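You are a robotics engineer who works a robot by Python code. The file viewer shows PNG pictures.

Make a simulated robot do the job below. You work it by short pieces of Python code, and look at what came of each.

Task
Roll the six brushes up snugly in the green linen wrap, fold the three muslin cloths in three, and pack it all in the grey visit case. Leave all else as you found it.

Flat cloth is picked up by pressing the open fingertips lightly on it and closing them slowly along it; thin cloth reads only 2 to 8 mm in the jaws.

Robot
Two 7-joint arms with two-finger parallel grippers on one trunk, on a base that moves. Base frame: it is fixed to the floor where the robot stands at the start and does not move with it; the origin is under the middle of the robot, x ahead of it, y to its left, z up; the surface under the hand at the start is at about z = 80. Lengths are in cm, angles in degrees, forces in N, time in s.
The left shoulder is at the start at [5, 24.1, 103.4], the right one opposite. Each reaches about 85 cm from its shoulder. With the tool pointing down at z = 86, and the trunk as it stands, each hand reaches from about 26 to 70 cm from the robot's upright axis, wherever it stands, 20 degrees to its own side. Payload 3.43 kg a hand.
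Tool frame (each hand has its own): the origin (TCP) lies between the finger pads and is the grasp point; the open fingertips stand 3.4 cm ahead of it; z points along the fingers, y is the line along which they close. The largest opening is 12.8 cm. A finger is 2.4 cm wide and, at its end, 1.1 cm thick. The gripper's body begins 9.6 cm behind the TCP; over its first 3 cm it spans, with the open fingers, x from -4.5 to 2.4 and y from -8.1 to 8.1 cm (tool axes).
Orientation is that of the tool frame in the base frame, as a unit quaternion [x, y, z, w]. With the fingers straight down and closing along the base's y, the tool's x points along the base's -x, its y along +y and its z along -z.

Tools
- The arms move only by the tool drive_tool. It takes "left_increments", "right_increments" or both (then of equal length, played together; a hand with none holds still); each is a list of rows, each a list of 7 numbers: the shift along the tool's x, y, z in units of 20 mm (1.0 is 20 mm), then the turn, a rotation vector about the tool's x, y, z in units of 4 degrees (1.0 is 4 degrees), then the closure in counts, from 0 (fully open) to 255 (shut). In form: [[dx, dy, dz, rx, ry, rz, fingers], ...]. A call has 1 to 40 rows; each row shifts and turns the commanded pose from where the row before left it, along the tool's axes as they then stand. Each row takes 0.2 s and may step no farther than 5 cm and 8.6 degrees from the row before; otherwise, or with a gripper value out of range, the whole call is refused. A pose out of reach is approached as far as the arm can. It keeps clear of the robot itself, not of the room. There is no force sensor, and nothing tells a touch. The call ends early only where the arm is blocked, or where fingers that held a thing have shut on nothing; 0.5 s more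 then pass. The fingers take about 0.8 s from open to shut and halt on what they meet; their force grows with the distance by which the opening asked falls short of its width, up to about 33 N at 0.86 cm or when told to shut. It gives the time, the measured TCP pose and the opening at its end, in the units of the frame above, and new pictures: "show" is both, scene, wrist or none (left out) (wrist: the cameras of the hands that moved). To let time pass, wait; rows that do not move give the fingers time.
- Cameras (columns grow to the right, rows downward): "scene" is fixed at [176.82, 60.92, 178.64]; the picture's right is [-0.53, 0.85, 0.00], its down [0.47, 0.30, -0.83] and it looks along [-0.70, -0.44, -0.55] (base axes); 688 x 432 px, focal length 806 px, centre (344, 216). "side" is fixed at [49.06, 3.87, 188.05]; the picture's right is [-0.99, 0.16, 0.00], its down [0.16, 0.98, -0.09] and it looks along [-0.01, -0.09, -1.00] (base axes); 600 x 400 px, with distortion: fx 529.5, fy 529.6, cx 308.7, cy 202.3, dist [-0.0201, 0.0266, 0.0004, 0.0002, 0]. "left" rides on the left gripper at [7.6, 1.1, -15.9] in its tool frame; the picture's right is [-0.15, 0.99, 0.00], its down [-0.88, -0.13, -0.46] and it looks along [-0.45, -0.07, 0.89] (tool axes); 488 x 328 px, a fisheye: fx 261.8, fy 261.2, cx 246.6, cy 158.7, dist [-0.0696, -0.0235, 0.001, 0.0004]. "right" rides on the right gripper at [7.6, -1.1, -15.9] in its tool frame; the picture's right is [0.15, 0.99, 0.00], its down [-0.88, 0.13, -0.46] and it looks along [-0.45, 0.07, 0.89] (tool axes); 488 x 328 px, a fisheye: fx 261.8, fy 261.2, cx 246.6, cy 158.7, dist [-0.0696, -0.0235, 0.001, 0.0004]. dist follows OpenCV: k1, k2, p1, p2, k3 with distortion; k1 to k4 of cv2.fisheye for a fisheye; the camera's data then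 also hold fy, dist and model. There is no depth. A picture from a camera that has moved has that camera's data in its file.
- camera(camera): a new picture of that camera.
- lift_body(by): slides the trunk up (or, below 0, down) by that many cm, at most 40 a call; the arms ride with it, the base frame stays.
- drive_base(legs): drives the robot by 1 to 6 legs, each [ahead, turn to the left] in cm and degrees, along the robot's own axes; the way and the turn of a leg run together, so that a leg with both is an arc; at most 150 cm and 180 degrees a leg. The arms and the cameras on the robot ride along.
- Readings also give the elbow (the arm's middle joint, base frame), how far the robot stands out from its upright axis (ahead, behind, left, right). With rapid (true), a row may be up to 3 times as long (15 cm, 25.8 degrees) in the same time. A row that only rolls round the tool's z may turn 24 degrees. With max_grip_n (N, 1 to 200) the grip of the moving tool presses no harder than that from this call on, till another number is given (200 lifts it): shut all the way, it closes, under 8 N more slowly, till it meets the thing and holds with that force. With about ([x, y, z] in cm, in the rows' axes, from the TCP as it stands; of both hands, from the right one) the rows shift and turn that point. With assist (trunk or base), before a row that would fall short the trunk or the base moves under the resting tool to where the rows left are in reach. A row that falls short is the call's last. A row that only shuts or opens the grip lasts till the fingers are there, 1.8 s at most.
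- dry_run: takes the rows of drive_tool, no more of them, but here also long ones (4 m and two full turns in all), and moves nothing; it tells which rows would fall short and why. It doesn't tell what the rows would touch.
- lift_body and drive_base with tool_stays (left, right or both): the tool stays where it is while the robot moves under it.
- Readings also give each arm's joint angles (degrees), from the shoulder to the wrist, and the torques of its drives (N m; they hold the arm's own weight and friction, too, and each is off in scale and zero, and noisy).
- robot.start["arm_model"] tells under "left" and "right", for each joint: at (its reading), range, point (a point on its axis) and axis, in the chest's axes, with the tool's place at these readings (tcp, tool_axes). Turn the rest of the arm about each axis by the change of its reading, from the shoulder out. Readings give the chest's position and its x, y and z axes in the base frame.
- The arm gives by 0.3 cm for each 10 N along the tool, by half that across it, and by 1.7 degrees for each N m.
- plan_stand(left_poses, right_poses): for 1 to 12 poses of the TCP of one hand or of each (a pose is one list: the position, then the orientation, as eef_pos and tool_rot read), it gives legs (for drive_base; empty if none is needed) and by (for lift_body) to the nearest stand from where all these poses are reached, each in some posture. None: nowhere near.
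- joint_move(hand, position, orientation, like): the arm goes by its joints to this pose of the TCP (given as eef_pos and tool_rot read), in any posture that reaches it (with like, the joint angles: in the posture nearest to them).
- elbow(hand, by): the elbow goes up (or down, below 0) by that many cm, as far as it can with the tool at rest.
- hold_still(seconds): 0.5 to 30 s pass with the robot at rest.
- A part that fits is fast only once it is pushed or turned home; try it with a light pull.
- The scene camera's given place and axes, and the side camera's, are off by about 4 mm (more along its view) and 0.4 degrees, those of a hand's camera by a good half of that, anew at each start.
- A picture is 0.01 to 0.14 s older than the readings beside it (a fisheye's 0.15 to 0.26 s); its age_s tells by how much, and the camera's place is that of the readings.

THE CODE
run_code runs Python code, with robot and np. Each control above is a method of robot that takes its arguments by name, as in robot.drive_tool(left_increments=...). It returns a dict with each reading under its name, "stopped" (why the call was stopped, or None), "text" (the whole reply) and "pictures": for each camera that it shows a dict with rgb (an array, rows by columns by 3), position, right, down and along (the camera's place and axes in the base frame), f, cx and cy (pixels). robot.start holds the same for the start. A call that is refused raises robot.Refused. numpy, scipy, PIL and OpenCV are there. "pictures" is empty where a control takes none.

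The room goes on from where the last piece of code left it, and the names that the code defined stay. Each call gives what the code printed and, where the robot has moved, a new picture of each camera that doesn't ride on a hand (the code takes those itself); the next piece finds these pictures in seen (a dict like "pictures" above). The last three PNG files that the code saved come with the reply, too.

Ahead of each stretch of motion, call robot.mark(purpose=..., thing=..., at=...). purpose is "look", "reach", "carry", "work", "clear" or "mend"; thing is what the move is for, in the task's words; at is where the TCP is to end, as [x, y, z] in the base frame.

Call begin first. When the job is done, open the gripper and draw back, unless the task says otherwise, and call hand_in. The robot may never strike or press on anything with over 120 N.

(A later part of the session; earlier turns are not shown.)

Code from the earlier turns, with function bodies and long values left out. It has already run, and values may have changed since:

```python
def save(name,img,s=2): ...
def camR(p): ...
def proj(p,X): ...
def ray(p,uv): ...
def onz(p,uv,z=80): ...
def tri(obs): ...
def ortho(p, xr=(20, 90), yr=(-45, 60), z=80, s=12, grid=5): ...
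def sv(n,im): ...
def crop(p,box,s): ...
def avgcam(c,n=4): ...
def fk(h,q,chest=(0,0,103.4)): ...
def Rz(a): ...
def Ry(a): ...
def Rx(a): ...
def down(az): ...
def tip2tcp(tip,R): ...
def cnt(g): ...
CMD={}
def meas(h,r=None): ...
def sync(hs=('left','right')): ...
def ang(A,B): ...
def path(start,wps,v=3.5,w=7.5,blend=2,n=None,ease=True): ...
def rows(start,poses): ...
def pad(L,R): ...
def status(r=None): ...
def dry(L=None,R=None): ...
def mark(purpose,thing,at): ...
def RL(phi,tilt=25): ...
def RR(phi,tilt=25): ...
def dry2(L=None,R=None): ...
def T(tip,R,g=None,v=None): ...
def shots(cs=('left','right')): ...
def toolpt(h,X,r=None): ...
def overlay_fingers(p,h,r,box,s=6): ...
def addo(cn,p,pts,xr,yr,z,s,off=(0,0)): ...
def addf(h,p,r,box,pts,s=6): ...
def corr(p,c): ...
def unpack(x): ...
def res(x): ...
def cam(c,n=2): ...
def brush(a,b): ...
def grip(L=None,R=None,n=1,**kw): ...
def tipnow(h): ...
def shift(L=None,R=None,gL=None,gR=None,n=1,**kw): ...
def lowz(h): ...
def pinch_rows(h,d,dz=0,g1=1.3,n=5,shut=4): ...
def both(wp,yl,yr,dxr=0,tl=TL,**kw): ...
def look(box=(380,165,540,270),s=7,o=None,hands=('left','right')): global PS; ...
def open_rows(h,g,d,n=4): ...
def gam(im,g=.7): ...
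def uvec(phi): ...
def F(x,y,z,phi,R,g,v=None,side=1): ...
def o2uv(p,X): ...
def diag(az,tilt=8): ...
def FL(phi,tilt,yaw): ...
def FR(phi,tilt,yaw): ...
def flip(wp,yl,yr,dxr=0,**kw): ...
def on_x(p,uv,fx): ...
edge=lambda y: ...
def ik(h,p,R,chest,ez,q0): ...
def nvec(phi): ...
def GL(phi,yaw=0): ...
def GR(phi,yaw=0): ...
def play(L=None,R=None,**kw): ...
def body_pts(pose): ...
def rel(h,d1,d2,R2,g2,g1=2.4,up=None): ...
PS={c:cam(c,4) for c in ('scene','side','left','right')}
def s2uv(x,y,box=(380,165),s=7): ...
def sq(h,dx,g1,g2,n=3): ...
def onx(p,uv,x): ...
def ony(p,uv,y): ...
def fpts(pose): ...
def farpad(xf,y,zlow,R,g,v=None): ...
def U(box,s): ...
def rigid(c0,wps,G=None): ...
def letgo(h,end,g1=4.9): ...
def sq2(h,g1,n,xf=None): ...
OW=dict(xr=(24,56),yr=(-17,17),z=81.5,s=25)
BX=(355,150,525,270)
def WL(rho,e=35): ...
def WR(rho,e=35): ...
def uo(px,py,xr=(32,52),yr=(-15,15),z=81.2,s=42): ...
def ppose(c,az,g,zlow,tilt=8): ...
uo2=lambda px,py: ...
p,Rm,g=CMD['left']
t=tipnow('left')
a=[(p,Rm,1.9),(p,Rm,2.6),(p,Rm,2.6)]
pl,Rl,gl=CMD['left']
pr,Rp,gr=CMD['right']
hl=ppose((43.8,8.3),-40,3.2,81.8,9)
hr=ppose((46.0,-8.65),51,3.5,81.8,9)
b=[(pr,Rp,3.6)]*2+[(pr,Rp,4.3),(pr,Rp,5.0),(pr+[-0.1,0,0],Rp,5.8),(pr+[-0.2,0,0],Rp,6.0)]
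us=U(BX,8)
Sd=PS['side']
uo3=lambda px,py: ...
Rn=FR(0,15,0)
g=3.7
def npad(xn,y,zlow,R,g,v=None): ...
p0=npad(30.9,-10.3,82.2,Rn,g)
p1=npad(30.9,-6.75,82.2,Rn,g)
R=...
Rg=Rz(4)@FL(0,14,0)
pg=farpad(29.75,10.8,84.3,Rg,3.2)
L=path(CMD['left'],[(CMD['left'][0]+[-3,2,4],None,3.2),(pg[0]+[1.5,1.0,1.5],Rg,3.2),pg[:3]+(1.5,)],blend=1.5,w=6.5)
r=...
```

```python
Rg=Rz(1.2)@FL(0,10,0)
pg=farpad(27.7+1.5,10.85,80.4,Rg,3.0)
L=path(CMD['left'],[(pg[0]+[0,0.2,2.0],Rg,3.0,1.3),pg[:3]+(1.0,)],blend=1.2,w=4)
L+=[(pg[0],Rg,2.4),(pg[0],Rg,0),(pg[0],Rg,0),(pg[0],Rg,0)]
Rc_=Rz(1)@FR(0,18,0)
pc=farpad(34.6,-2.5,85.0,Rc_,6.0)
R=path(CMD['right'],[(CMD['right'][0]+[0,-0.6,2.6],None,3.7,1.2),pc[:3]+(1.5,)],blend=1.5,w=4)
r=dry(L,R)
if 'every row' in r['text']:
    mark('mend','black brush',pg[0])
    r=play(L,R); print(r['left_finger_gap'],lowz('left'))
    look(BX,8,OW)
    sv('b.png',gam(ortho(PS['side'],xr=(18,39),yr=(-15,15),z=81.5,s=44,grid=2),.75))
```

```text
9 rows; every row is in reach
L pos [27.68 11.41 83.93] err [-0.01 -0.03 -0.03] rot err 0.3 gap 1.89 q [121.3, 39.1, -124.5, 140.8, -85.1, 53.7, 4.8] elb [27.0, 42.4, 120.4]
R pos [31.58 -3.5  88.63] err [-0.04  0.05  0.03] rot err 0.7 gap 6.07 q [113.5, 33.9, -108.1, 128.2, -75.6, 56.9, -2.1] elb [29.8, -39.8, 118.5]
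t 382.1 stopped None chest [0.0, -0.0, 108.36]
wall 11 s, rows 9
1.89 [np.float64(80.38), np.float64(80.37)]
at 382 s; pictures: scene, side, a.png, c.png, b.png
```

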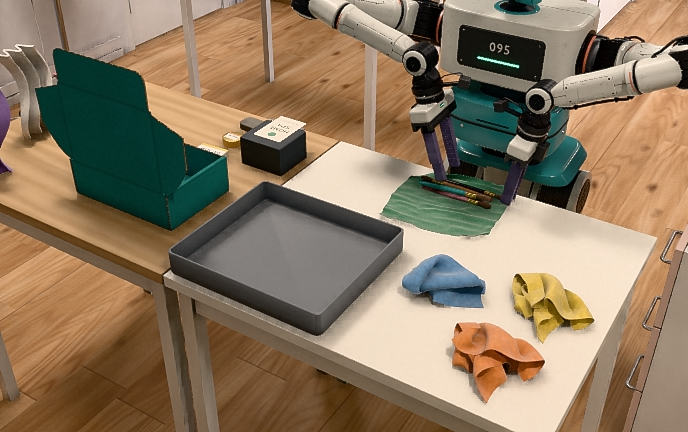

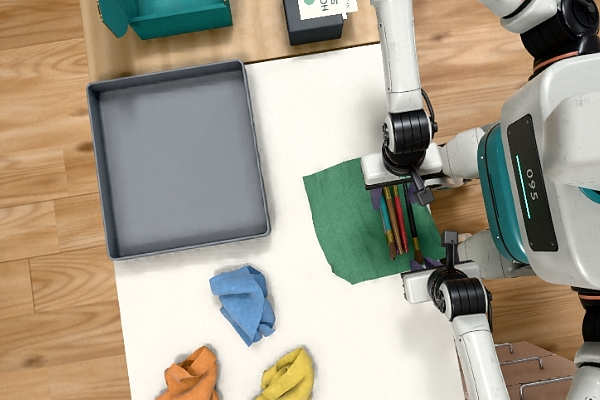

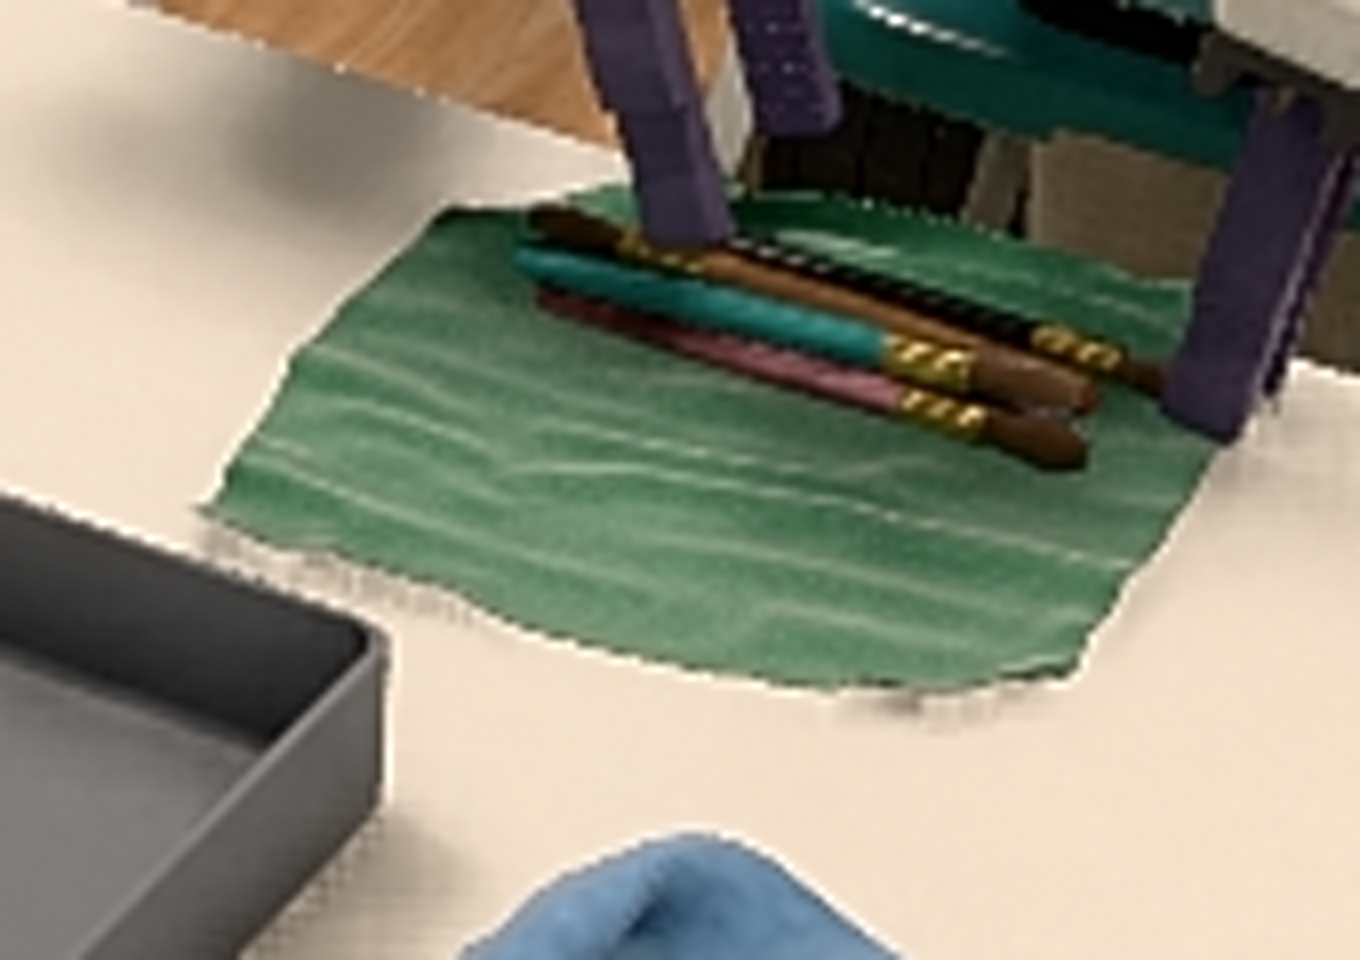

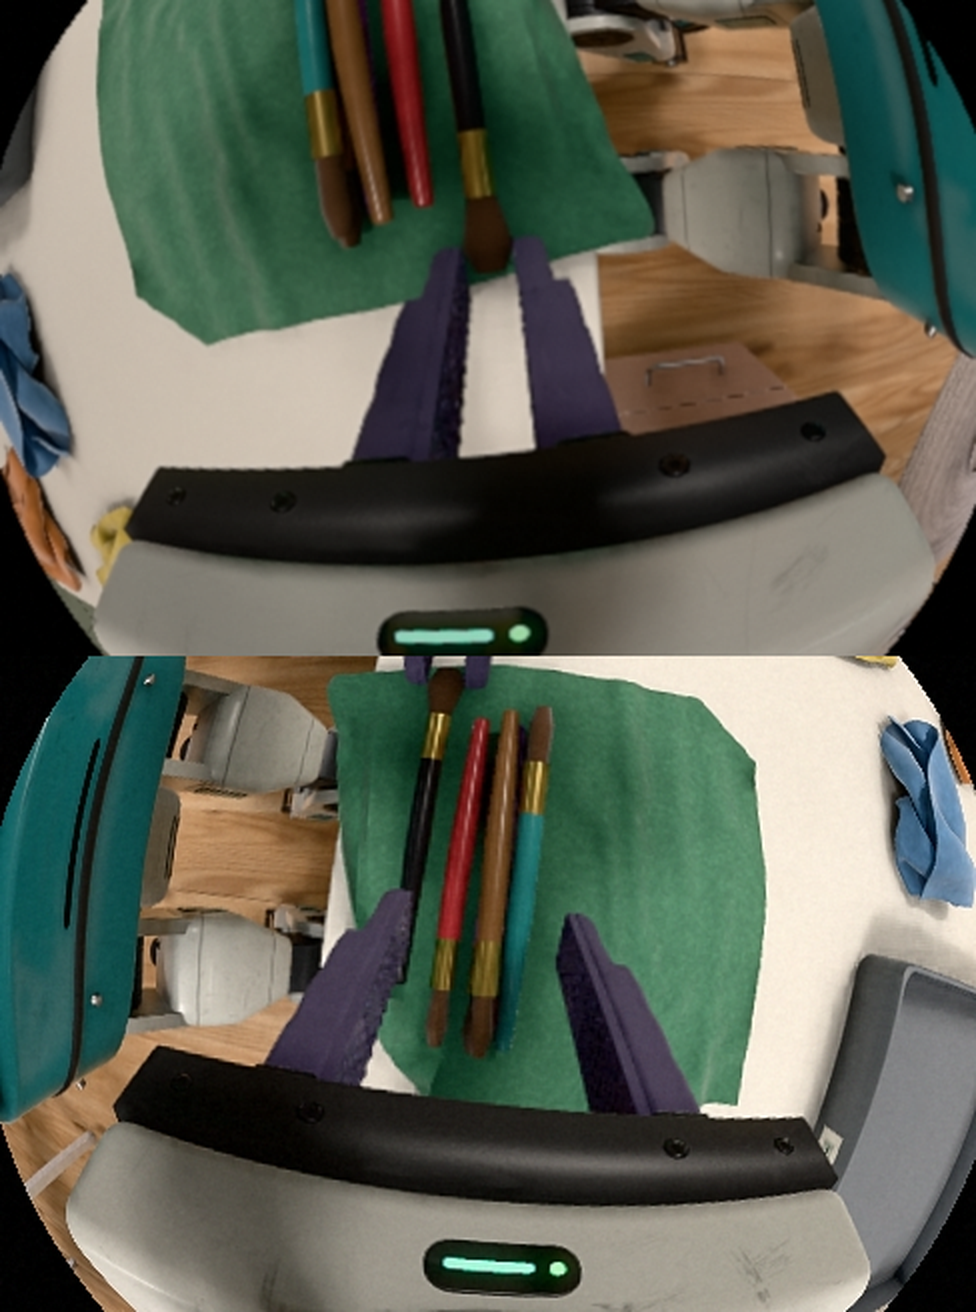

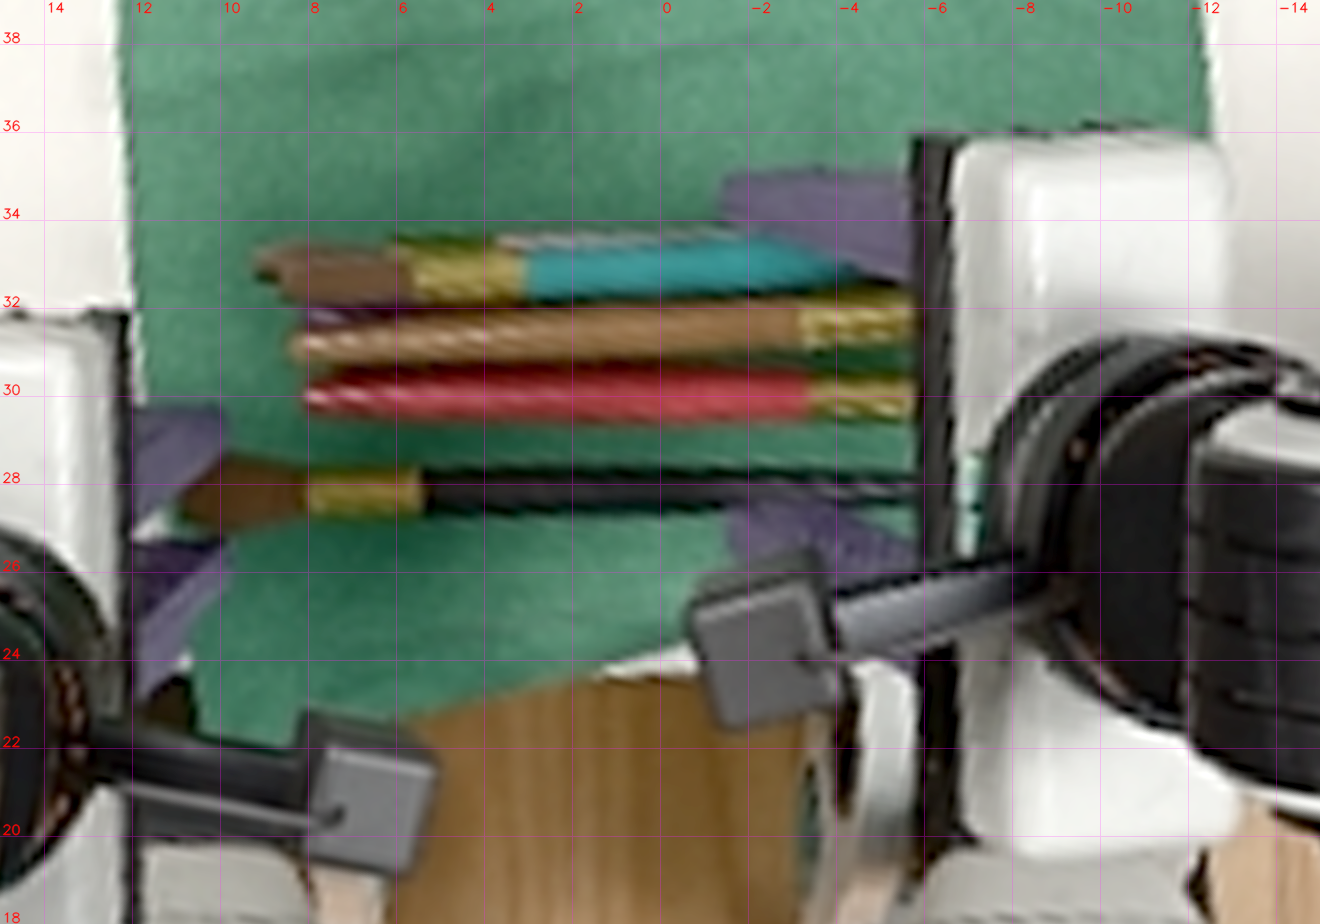

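```python
p,Rm,g=CMD['left']
L=path(CMD['left'],[(p+[-0.3,0.3,1.5],Rm,0,1.0),(p+[-2.0,2.0,3.6],Rm,0,1.6)],blend=1.2)
Rc_=Rz(1)@FR(0,10,0)
pg=farpad(34.3,-1.0,80.6,Rc_,5.6)
R=[CMD['right']]*3+path(CMD['right'],[(pg[0]+[0,-0.3,3.2],Rc_,5.6,1.5),pg[:3]+(1.1,)],blend=1.3,w=4)
q=pg[0]
for i,g in enumerate((5.1,4.6,4.1,3.7,3.3,3.0,3.0,3.0)):
    R.append((q+[min(5.6-g,2.1)/2-0.45*min(1,(i+1)/4),0,0],Rc_,g))
r=dry(L,R)
if 'every row' in r['text']:
    mark('mend','five brushes',R[-1][0])
    r=play(L,R); print(r['left_finger_gap'],r['right_finger_gap'])
    look(BX,8,OW)
```

```text
18 rows; left hand would fall short: row 4 (row 4: joint 4 at its end (1 is at the shoulder); short by 0.7 cm and 0.0 degrees; the last pose is in reach with the trunk moved by -5.0 cm; with assist the robot looks for a place from which the rows are in reach)
at 382 s; pictures: scene, side
```

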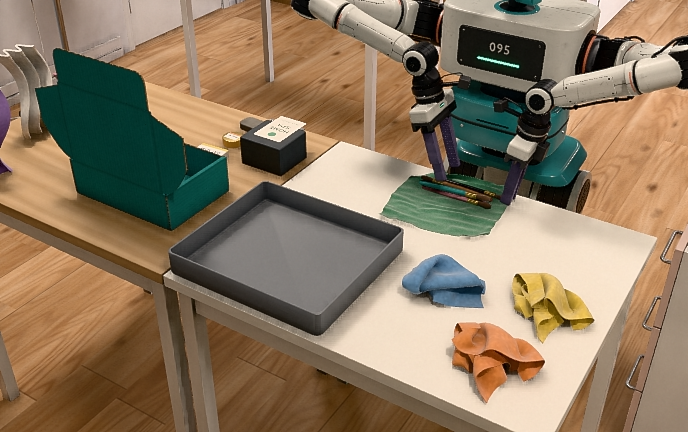

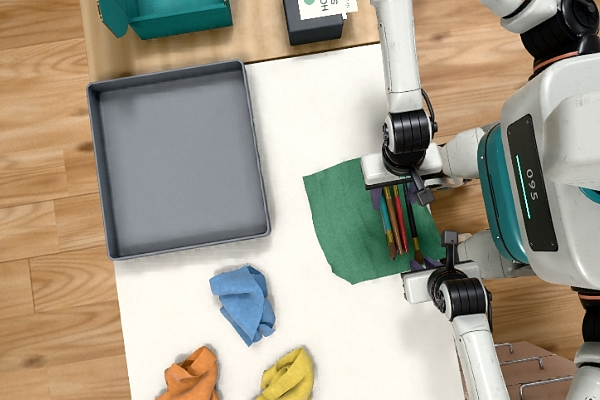

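```python
p,Rm,g=CMD['left']
L=path(CMD['left'],[(p+[0.2,0.6,1.8],Rm,0,1.0),(p+[1.5,8.0,3.6],Rm,0,2.2)],blend=1.2)
R=[CMD['right']]*4+path(CMD['right'],[(pg[0]+[0,-0.3,3.2],Rc_,5.6,1.5),pg[:3]+(1.1,)],blend=1.3,w=4)
q=pg[0]
for i,g in enumerate((5.1,4.6,4.1,3.7,3.3,3.0,3.0,3.0)):
    R.append((q+[min(5.6-g,2.1)/2-0.45*min(1,(i+1)/4),0,0],Rc_,g))
print(len(L))
r=dry(L,R)
if 'every row' in r['text']:
    mark('mend','five brushes',R[-1][0])
    r=play(L,R); print(r['left_finger_gap'],r['right_finger_gap'])
    look(BX,8,OW)
```

```text
7
19 rows; every row is in reach
L pos [29.16 19.36 87.51] err [-0.03 -0.08 -0.05] rot err 0.3 gap 1.89 q [127.1, 62.1, -123.9, 140.9, -76.7, 67.9, -17.0] elb [18.4, 50.7, 117.0]
R pos [32.05 -1.56 84.17] err [-0.06  0.03  0.01] rot err 0.4 gap 3.59 q [111.6, 21.2, -112.5, 122.3, -80.0, 57.6, 4.3] elb [32.8, -33.6, 118.5]
t 391.1 stopped None chest [-0.01, -0.0, 108.32]
wall 37 s, rows 19
1.89 3.59
at 391 s; pictures: scene, side, a.png, b.png, c.png
```

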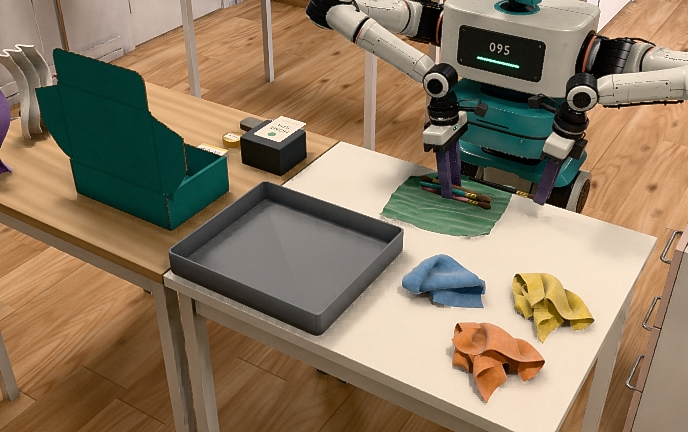

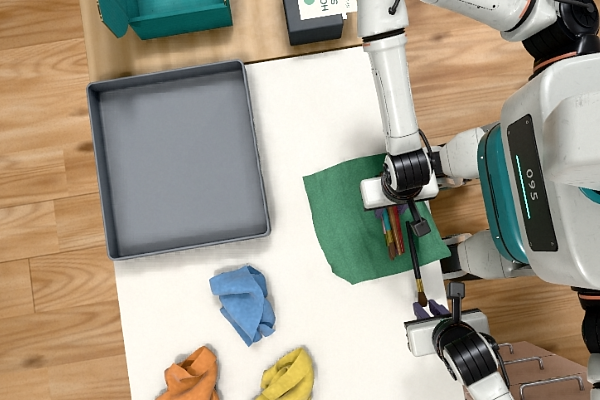

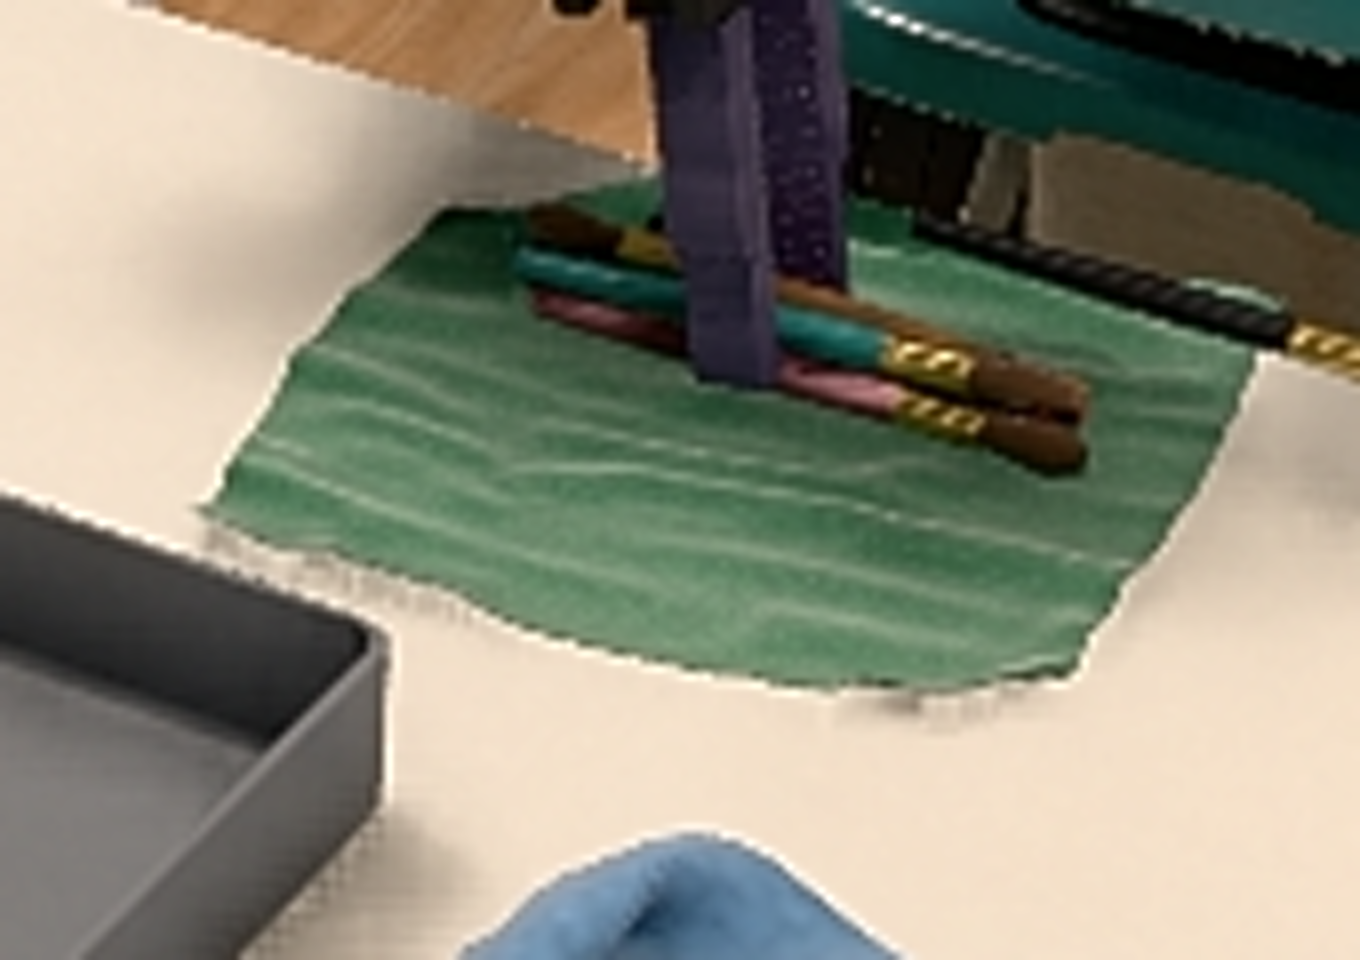

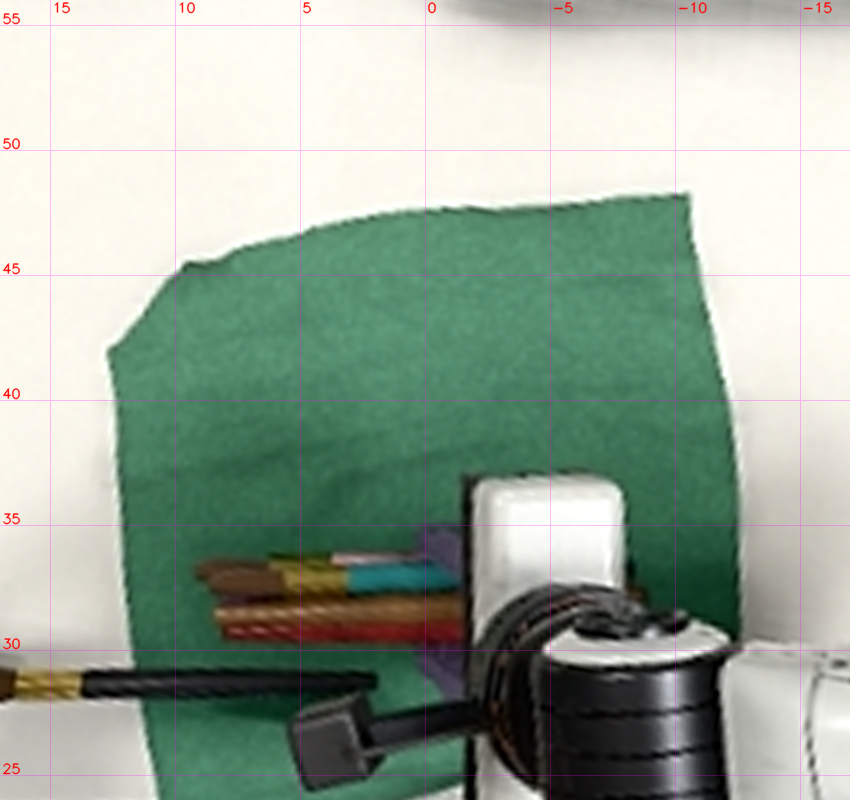

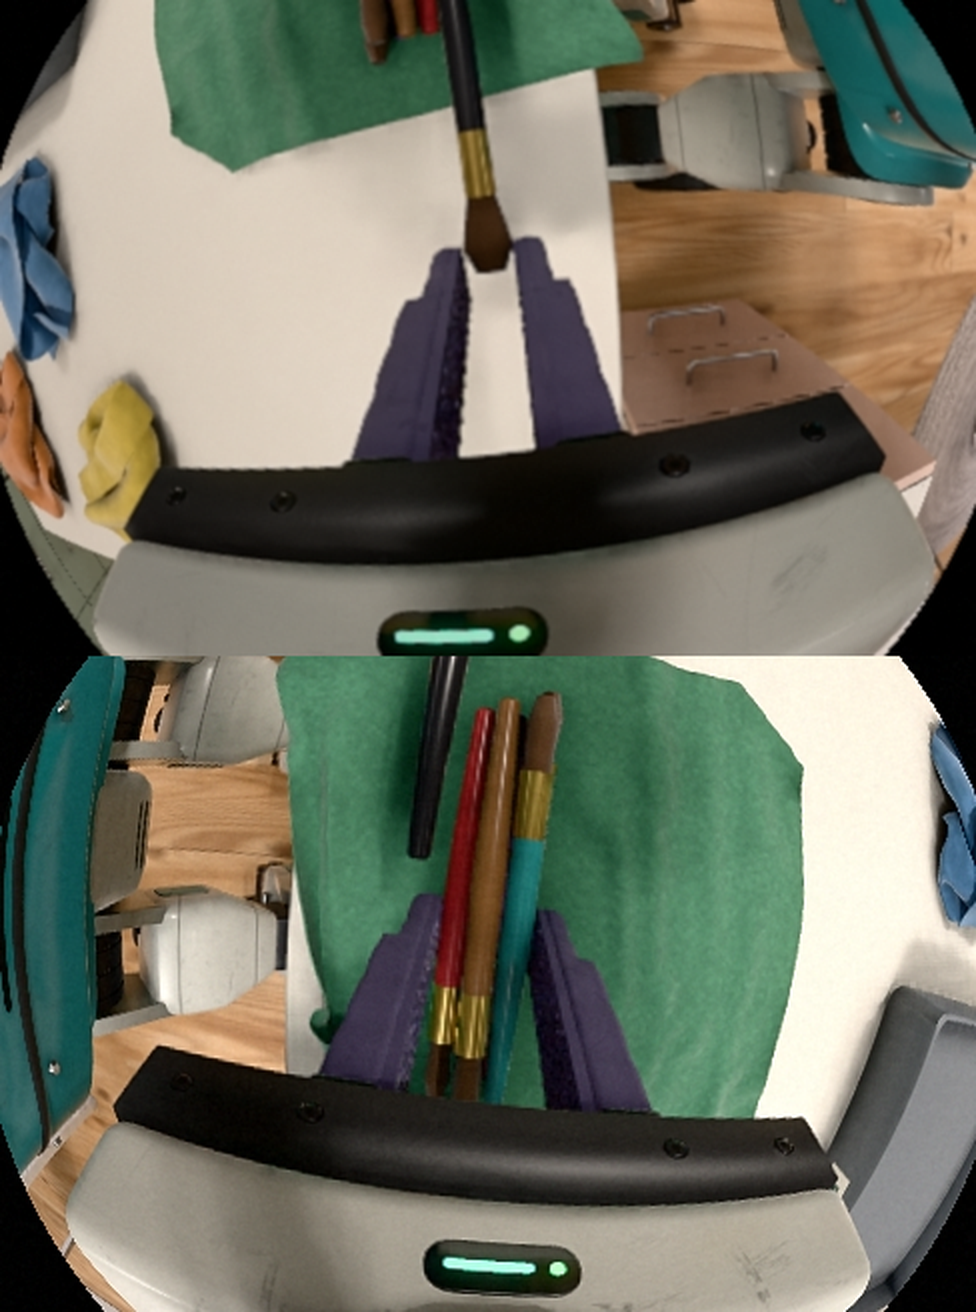

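```python
p,Rm,g=CMD['right']; t=tipnow('right')
R2=Rz(6.0)@Rm
wp=[T(t+[0,0,1.3],Rm,g,0.6),T(t+[2.9,0,1.3],R2,g,0.8)]
R=path(CMD['right'],wp,blend=1.3,w=1.5)
mark('carry','five brushes',R[-1][0])
r=play(None,R); print(r['right_finger_gap'])
look(BX,8,dict(xr=(18,52),yr=(-18,18),z=80.6,s=28))
```

```text
L pos [29.17 19.36 87.51] err [-0.02 -0.08 -0.05] rot err 0.3 gap 1.89 q [127.1, 62.1, -123.9, 140.9, -76.7, 67.9, -17.0] elb [18.4, 50.7, 117.0]
R pos [35.07 -1.59 85.39] err [-0.   -0.   -0.07] rot err 0.8 gap 3.59 q [110.1, 22.1, -110.1, 115.4, -75.2, 61.8, -10.0] elb [32.9, -34.1, 117.8]
t 393.0 stopped None chest [0.01, 0.0, 108.31]
wall 7 s, rows 8
3.59
at 393 s; pictures: scene, side, a.png, b.png, c.png
```

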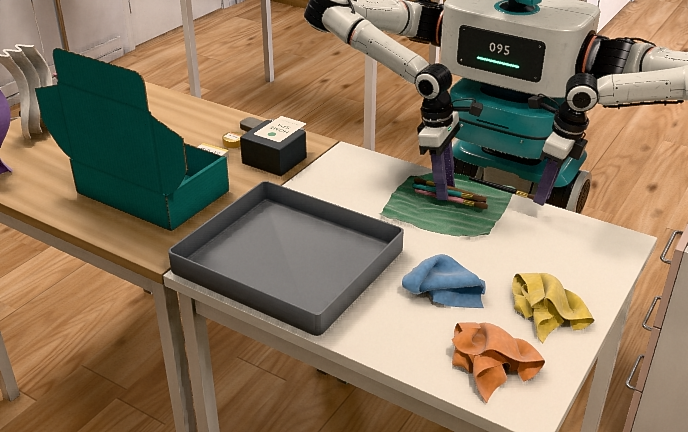

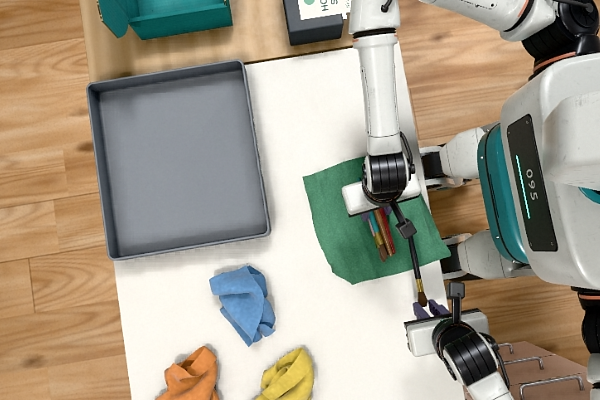

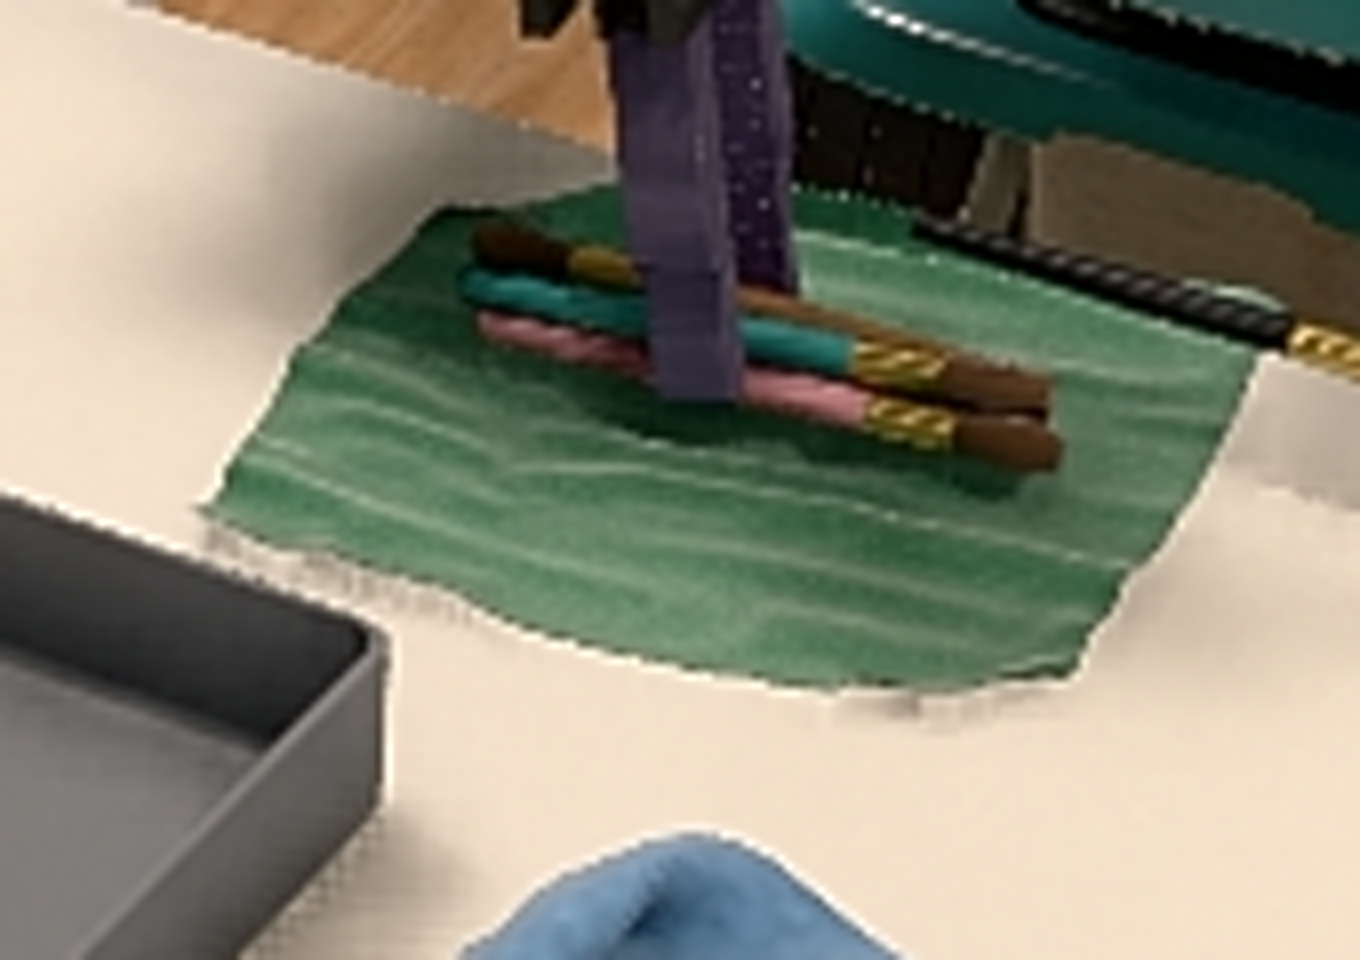

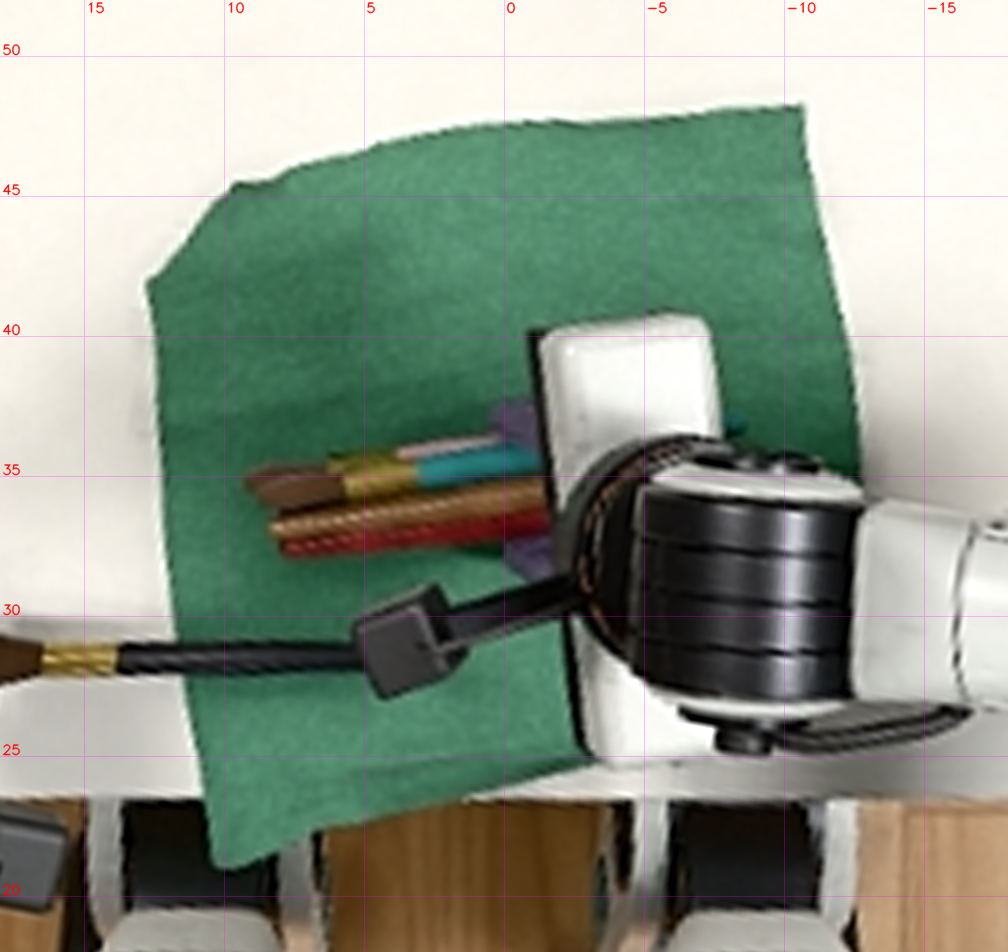

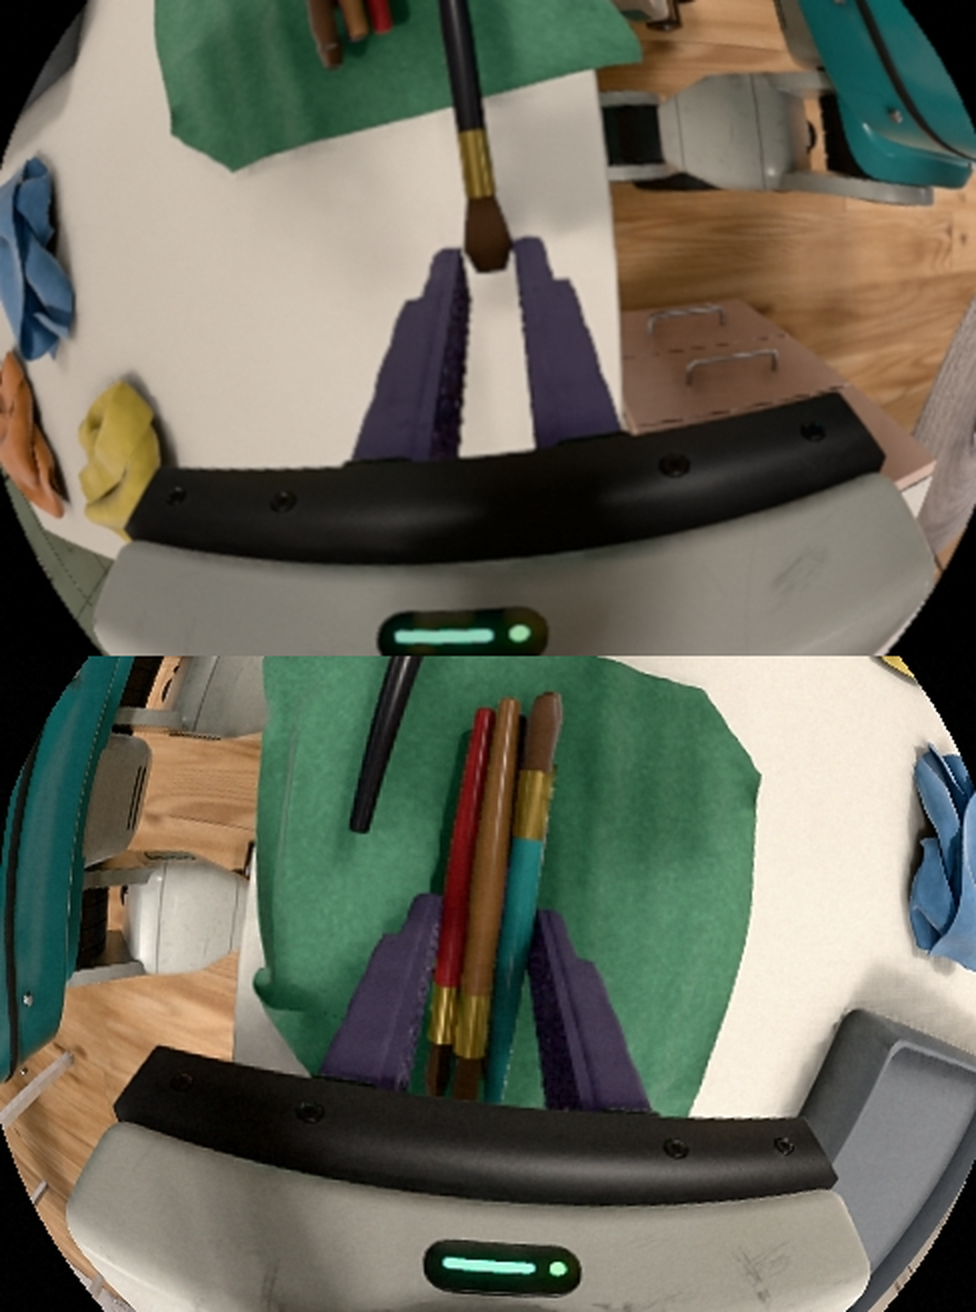

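```python
p,Rm,g=CMD['right']
q=p+[0.7,0.1,-1.32]
R=path(CMD['right'],[(p+[0.7,0.1,-0.3],Rm,g,0.6),(q,Rm,g,0.5)],blend=1.0)
u=Rz(7)@np.array([1.,0,0])
R+=[(q,Rm,3.9),(q-0.3*u,Rm,4.5),(q-0.6*u,Rm,5.1),(q-0.65*u,Rm,5.2)]
pl,Rl,_=CMD['left']; R2=Rz(6.0)@Rl
z0=80.61
L=[CMD['left']]*5+path(CMD['left'],[T((30.6,14.5,z0+4.0),Rz(3)@Rl,0,1.8),T((32.45,10.1,z0+3.6),R2,0,1.3),T((32.6,10.1,z0+1.65),R2,0,0.7)],blend=1.3,w=3)
print(len(R),len(L),tipnow('left'))
r=dry(L,R)
if 'every row' in r['text']:
    mark('carry','black brush',L[-1][0])
    L1,R1=pad(L,R)
    k=len(L)-4
    r=play(L1[:k],R1[:k]); print(r['left_finger_gap'],r['right_finger_gap'],tipnow('left'))
    LREST=L1[k:]
    look(BX,8,dict(xr=(18,52),yr=(-18,18),z=82.5,s=28))
```

```text
9 16 [29.2        18.85       84.20837781]
16 rows; every row is in reach
L pos [31.95 11.13 87.36] err [-0.26  0.04 -0.2 ] rot err 1.5 gap 2.08 q [121.7, 40.6, -118.3, 132.3, -75.3, 60.3, -1.4] elb [26.5, 42.9, 120.5]
R pos [35.27 -1.77 84.07] err [ 0.14 -0.2  -0.07] rot err 0.7 gap 5.25 q [108.7, 22.0, -111.3, 115.4, -77.6, 60.7, -10.0] elb [33.1, -34.0, 117.1]
t 396.0 stopped None chest [0.01, 0.0, 108.37]
wall 18 s, rows 12
2.08 5.25 [32.28087302 10.50849576 84.21271594]
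at 396 s; pictures: scene, side, a.png, b.png, c.png
```

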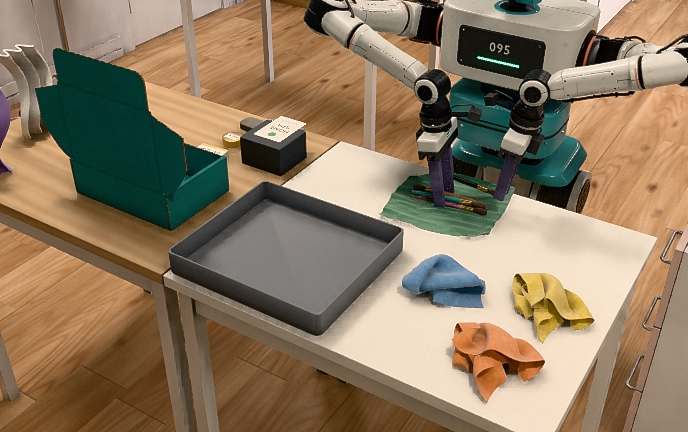

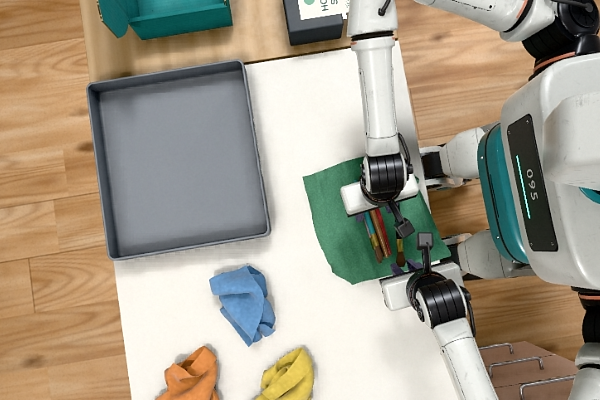

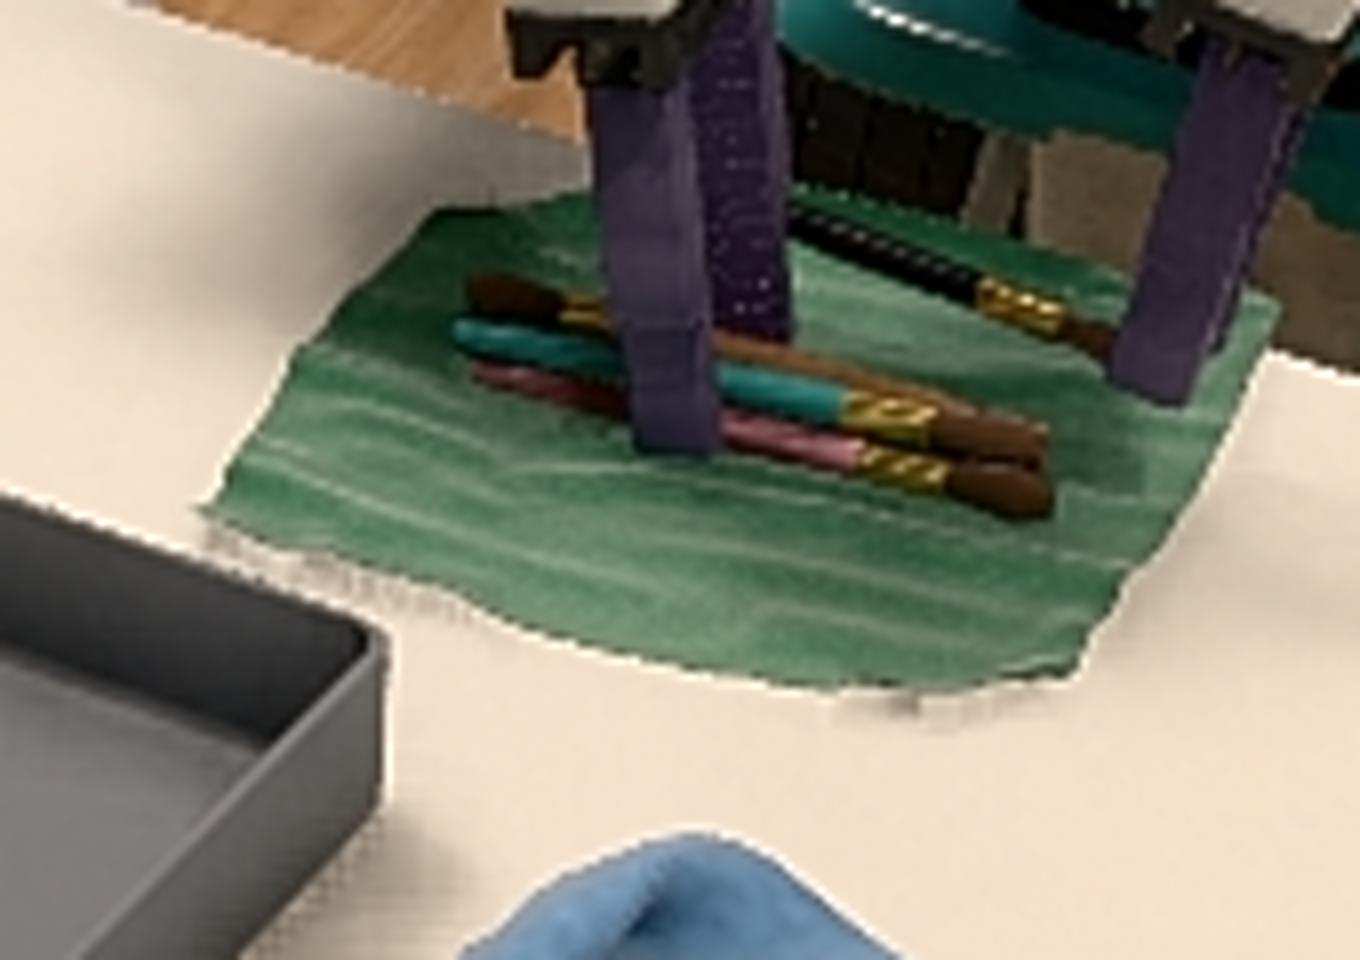

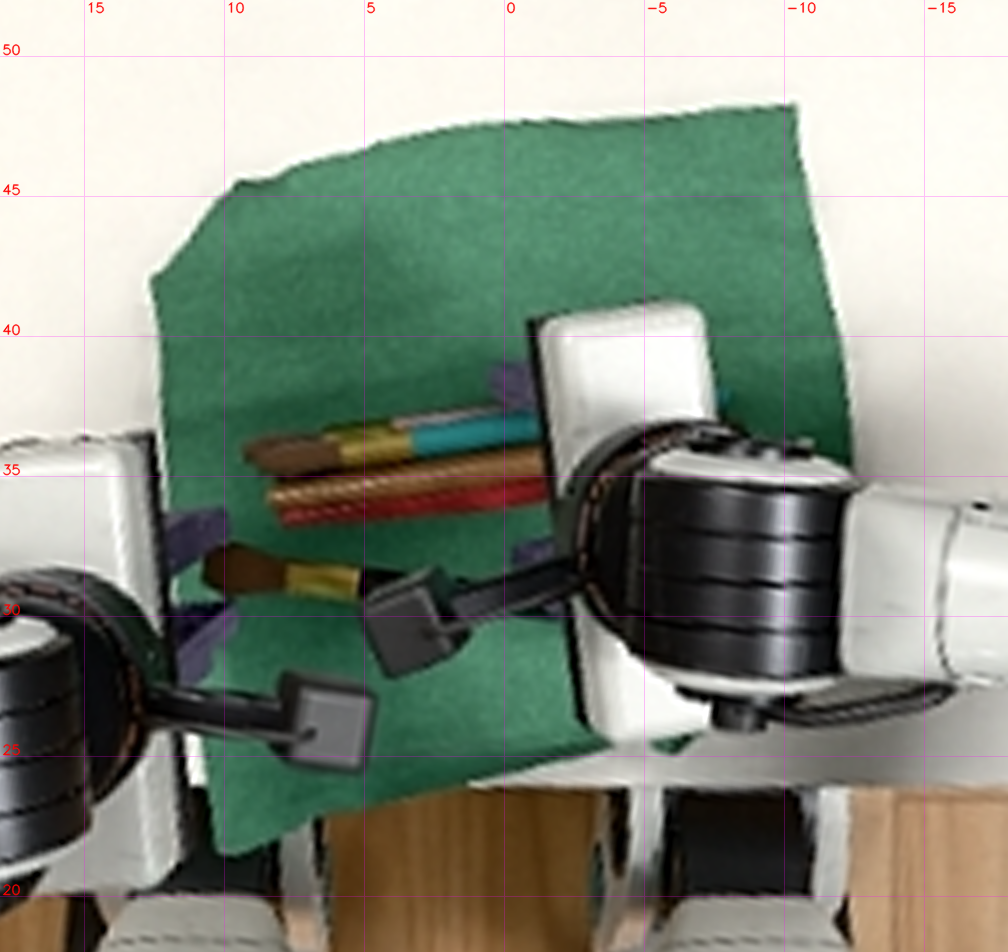

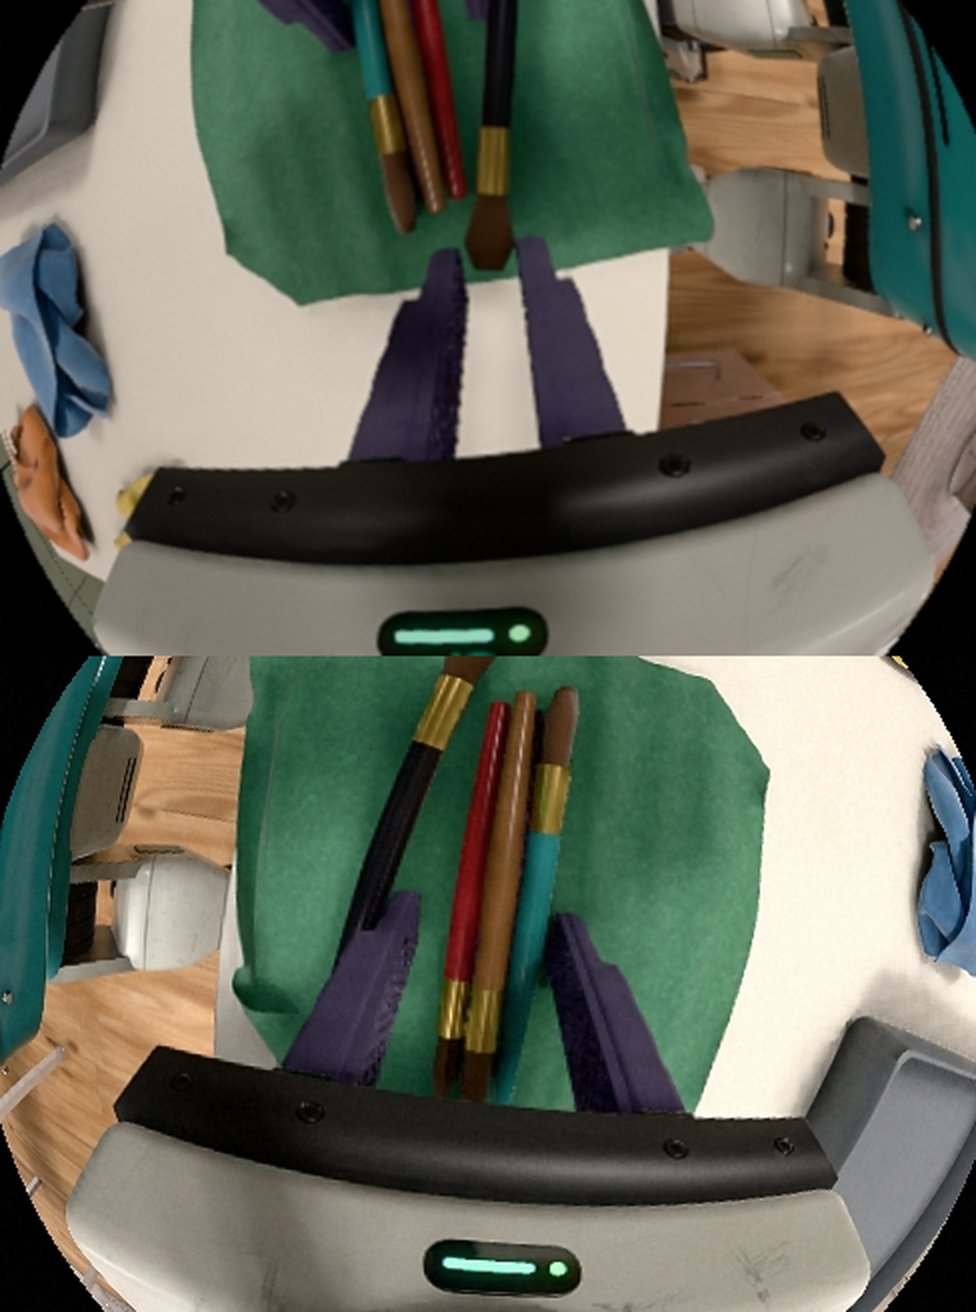

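```python
pl,Rl2,_=CMD['left']; t=tipnow('left')
L=path(CMD['left'],[T((29.6,11.2,84.3),Rz(-5)@Rl2,0,0.9)],blend=1.0,w=2)
pr,Rm,g=CMD['right']
R=[CMD['right']]*(len(L)-1)+path(CMD['right'],[(pr+[0,-0.5,3.5],Rm,5.4,1.4),(pr+[0,-1.5,6.5],Rm,5.6,1.8)],blend=1.2)
mark('mend','black brush',L[-1][0])
r=play(L,R); print(r['left_finger_gap'])
look(BX,8,dict(xr=(18,52),yr=(-18,18),z=84.4,s=28))
```

```text
L pos [29.57 11.76 87.56] err [-0.01 -0.03 -0.09] rot err 0.2 gap 1.89 q [122.6, 43.4, -117.9, 137.5, -76.5, 60.4, -2.0] elb [25.5, 44.1, 120.4]
R pos [35.12 -3.04 90.62] err [-0.01  0.03 -0.02] rot err 0.5 gap 5.61 q [115.6, 26.2, -106.3, 116.3, -68.2, 66.8, -13.5] elb [31.1, -36.1, 120.2]
t 398.3 stopped None chest [0.01, 0.0, 108.37]
wall 5 s, rows 9
1.89
at 398 s; pictures: scene, side, a.png, b.png, c.png
```

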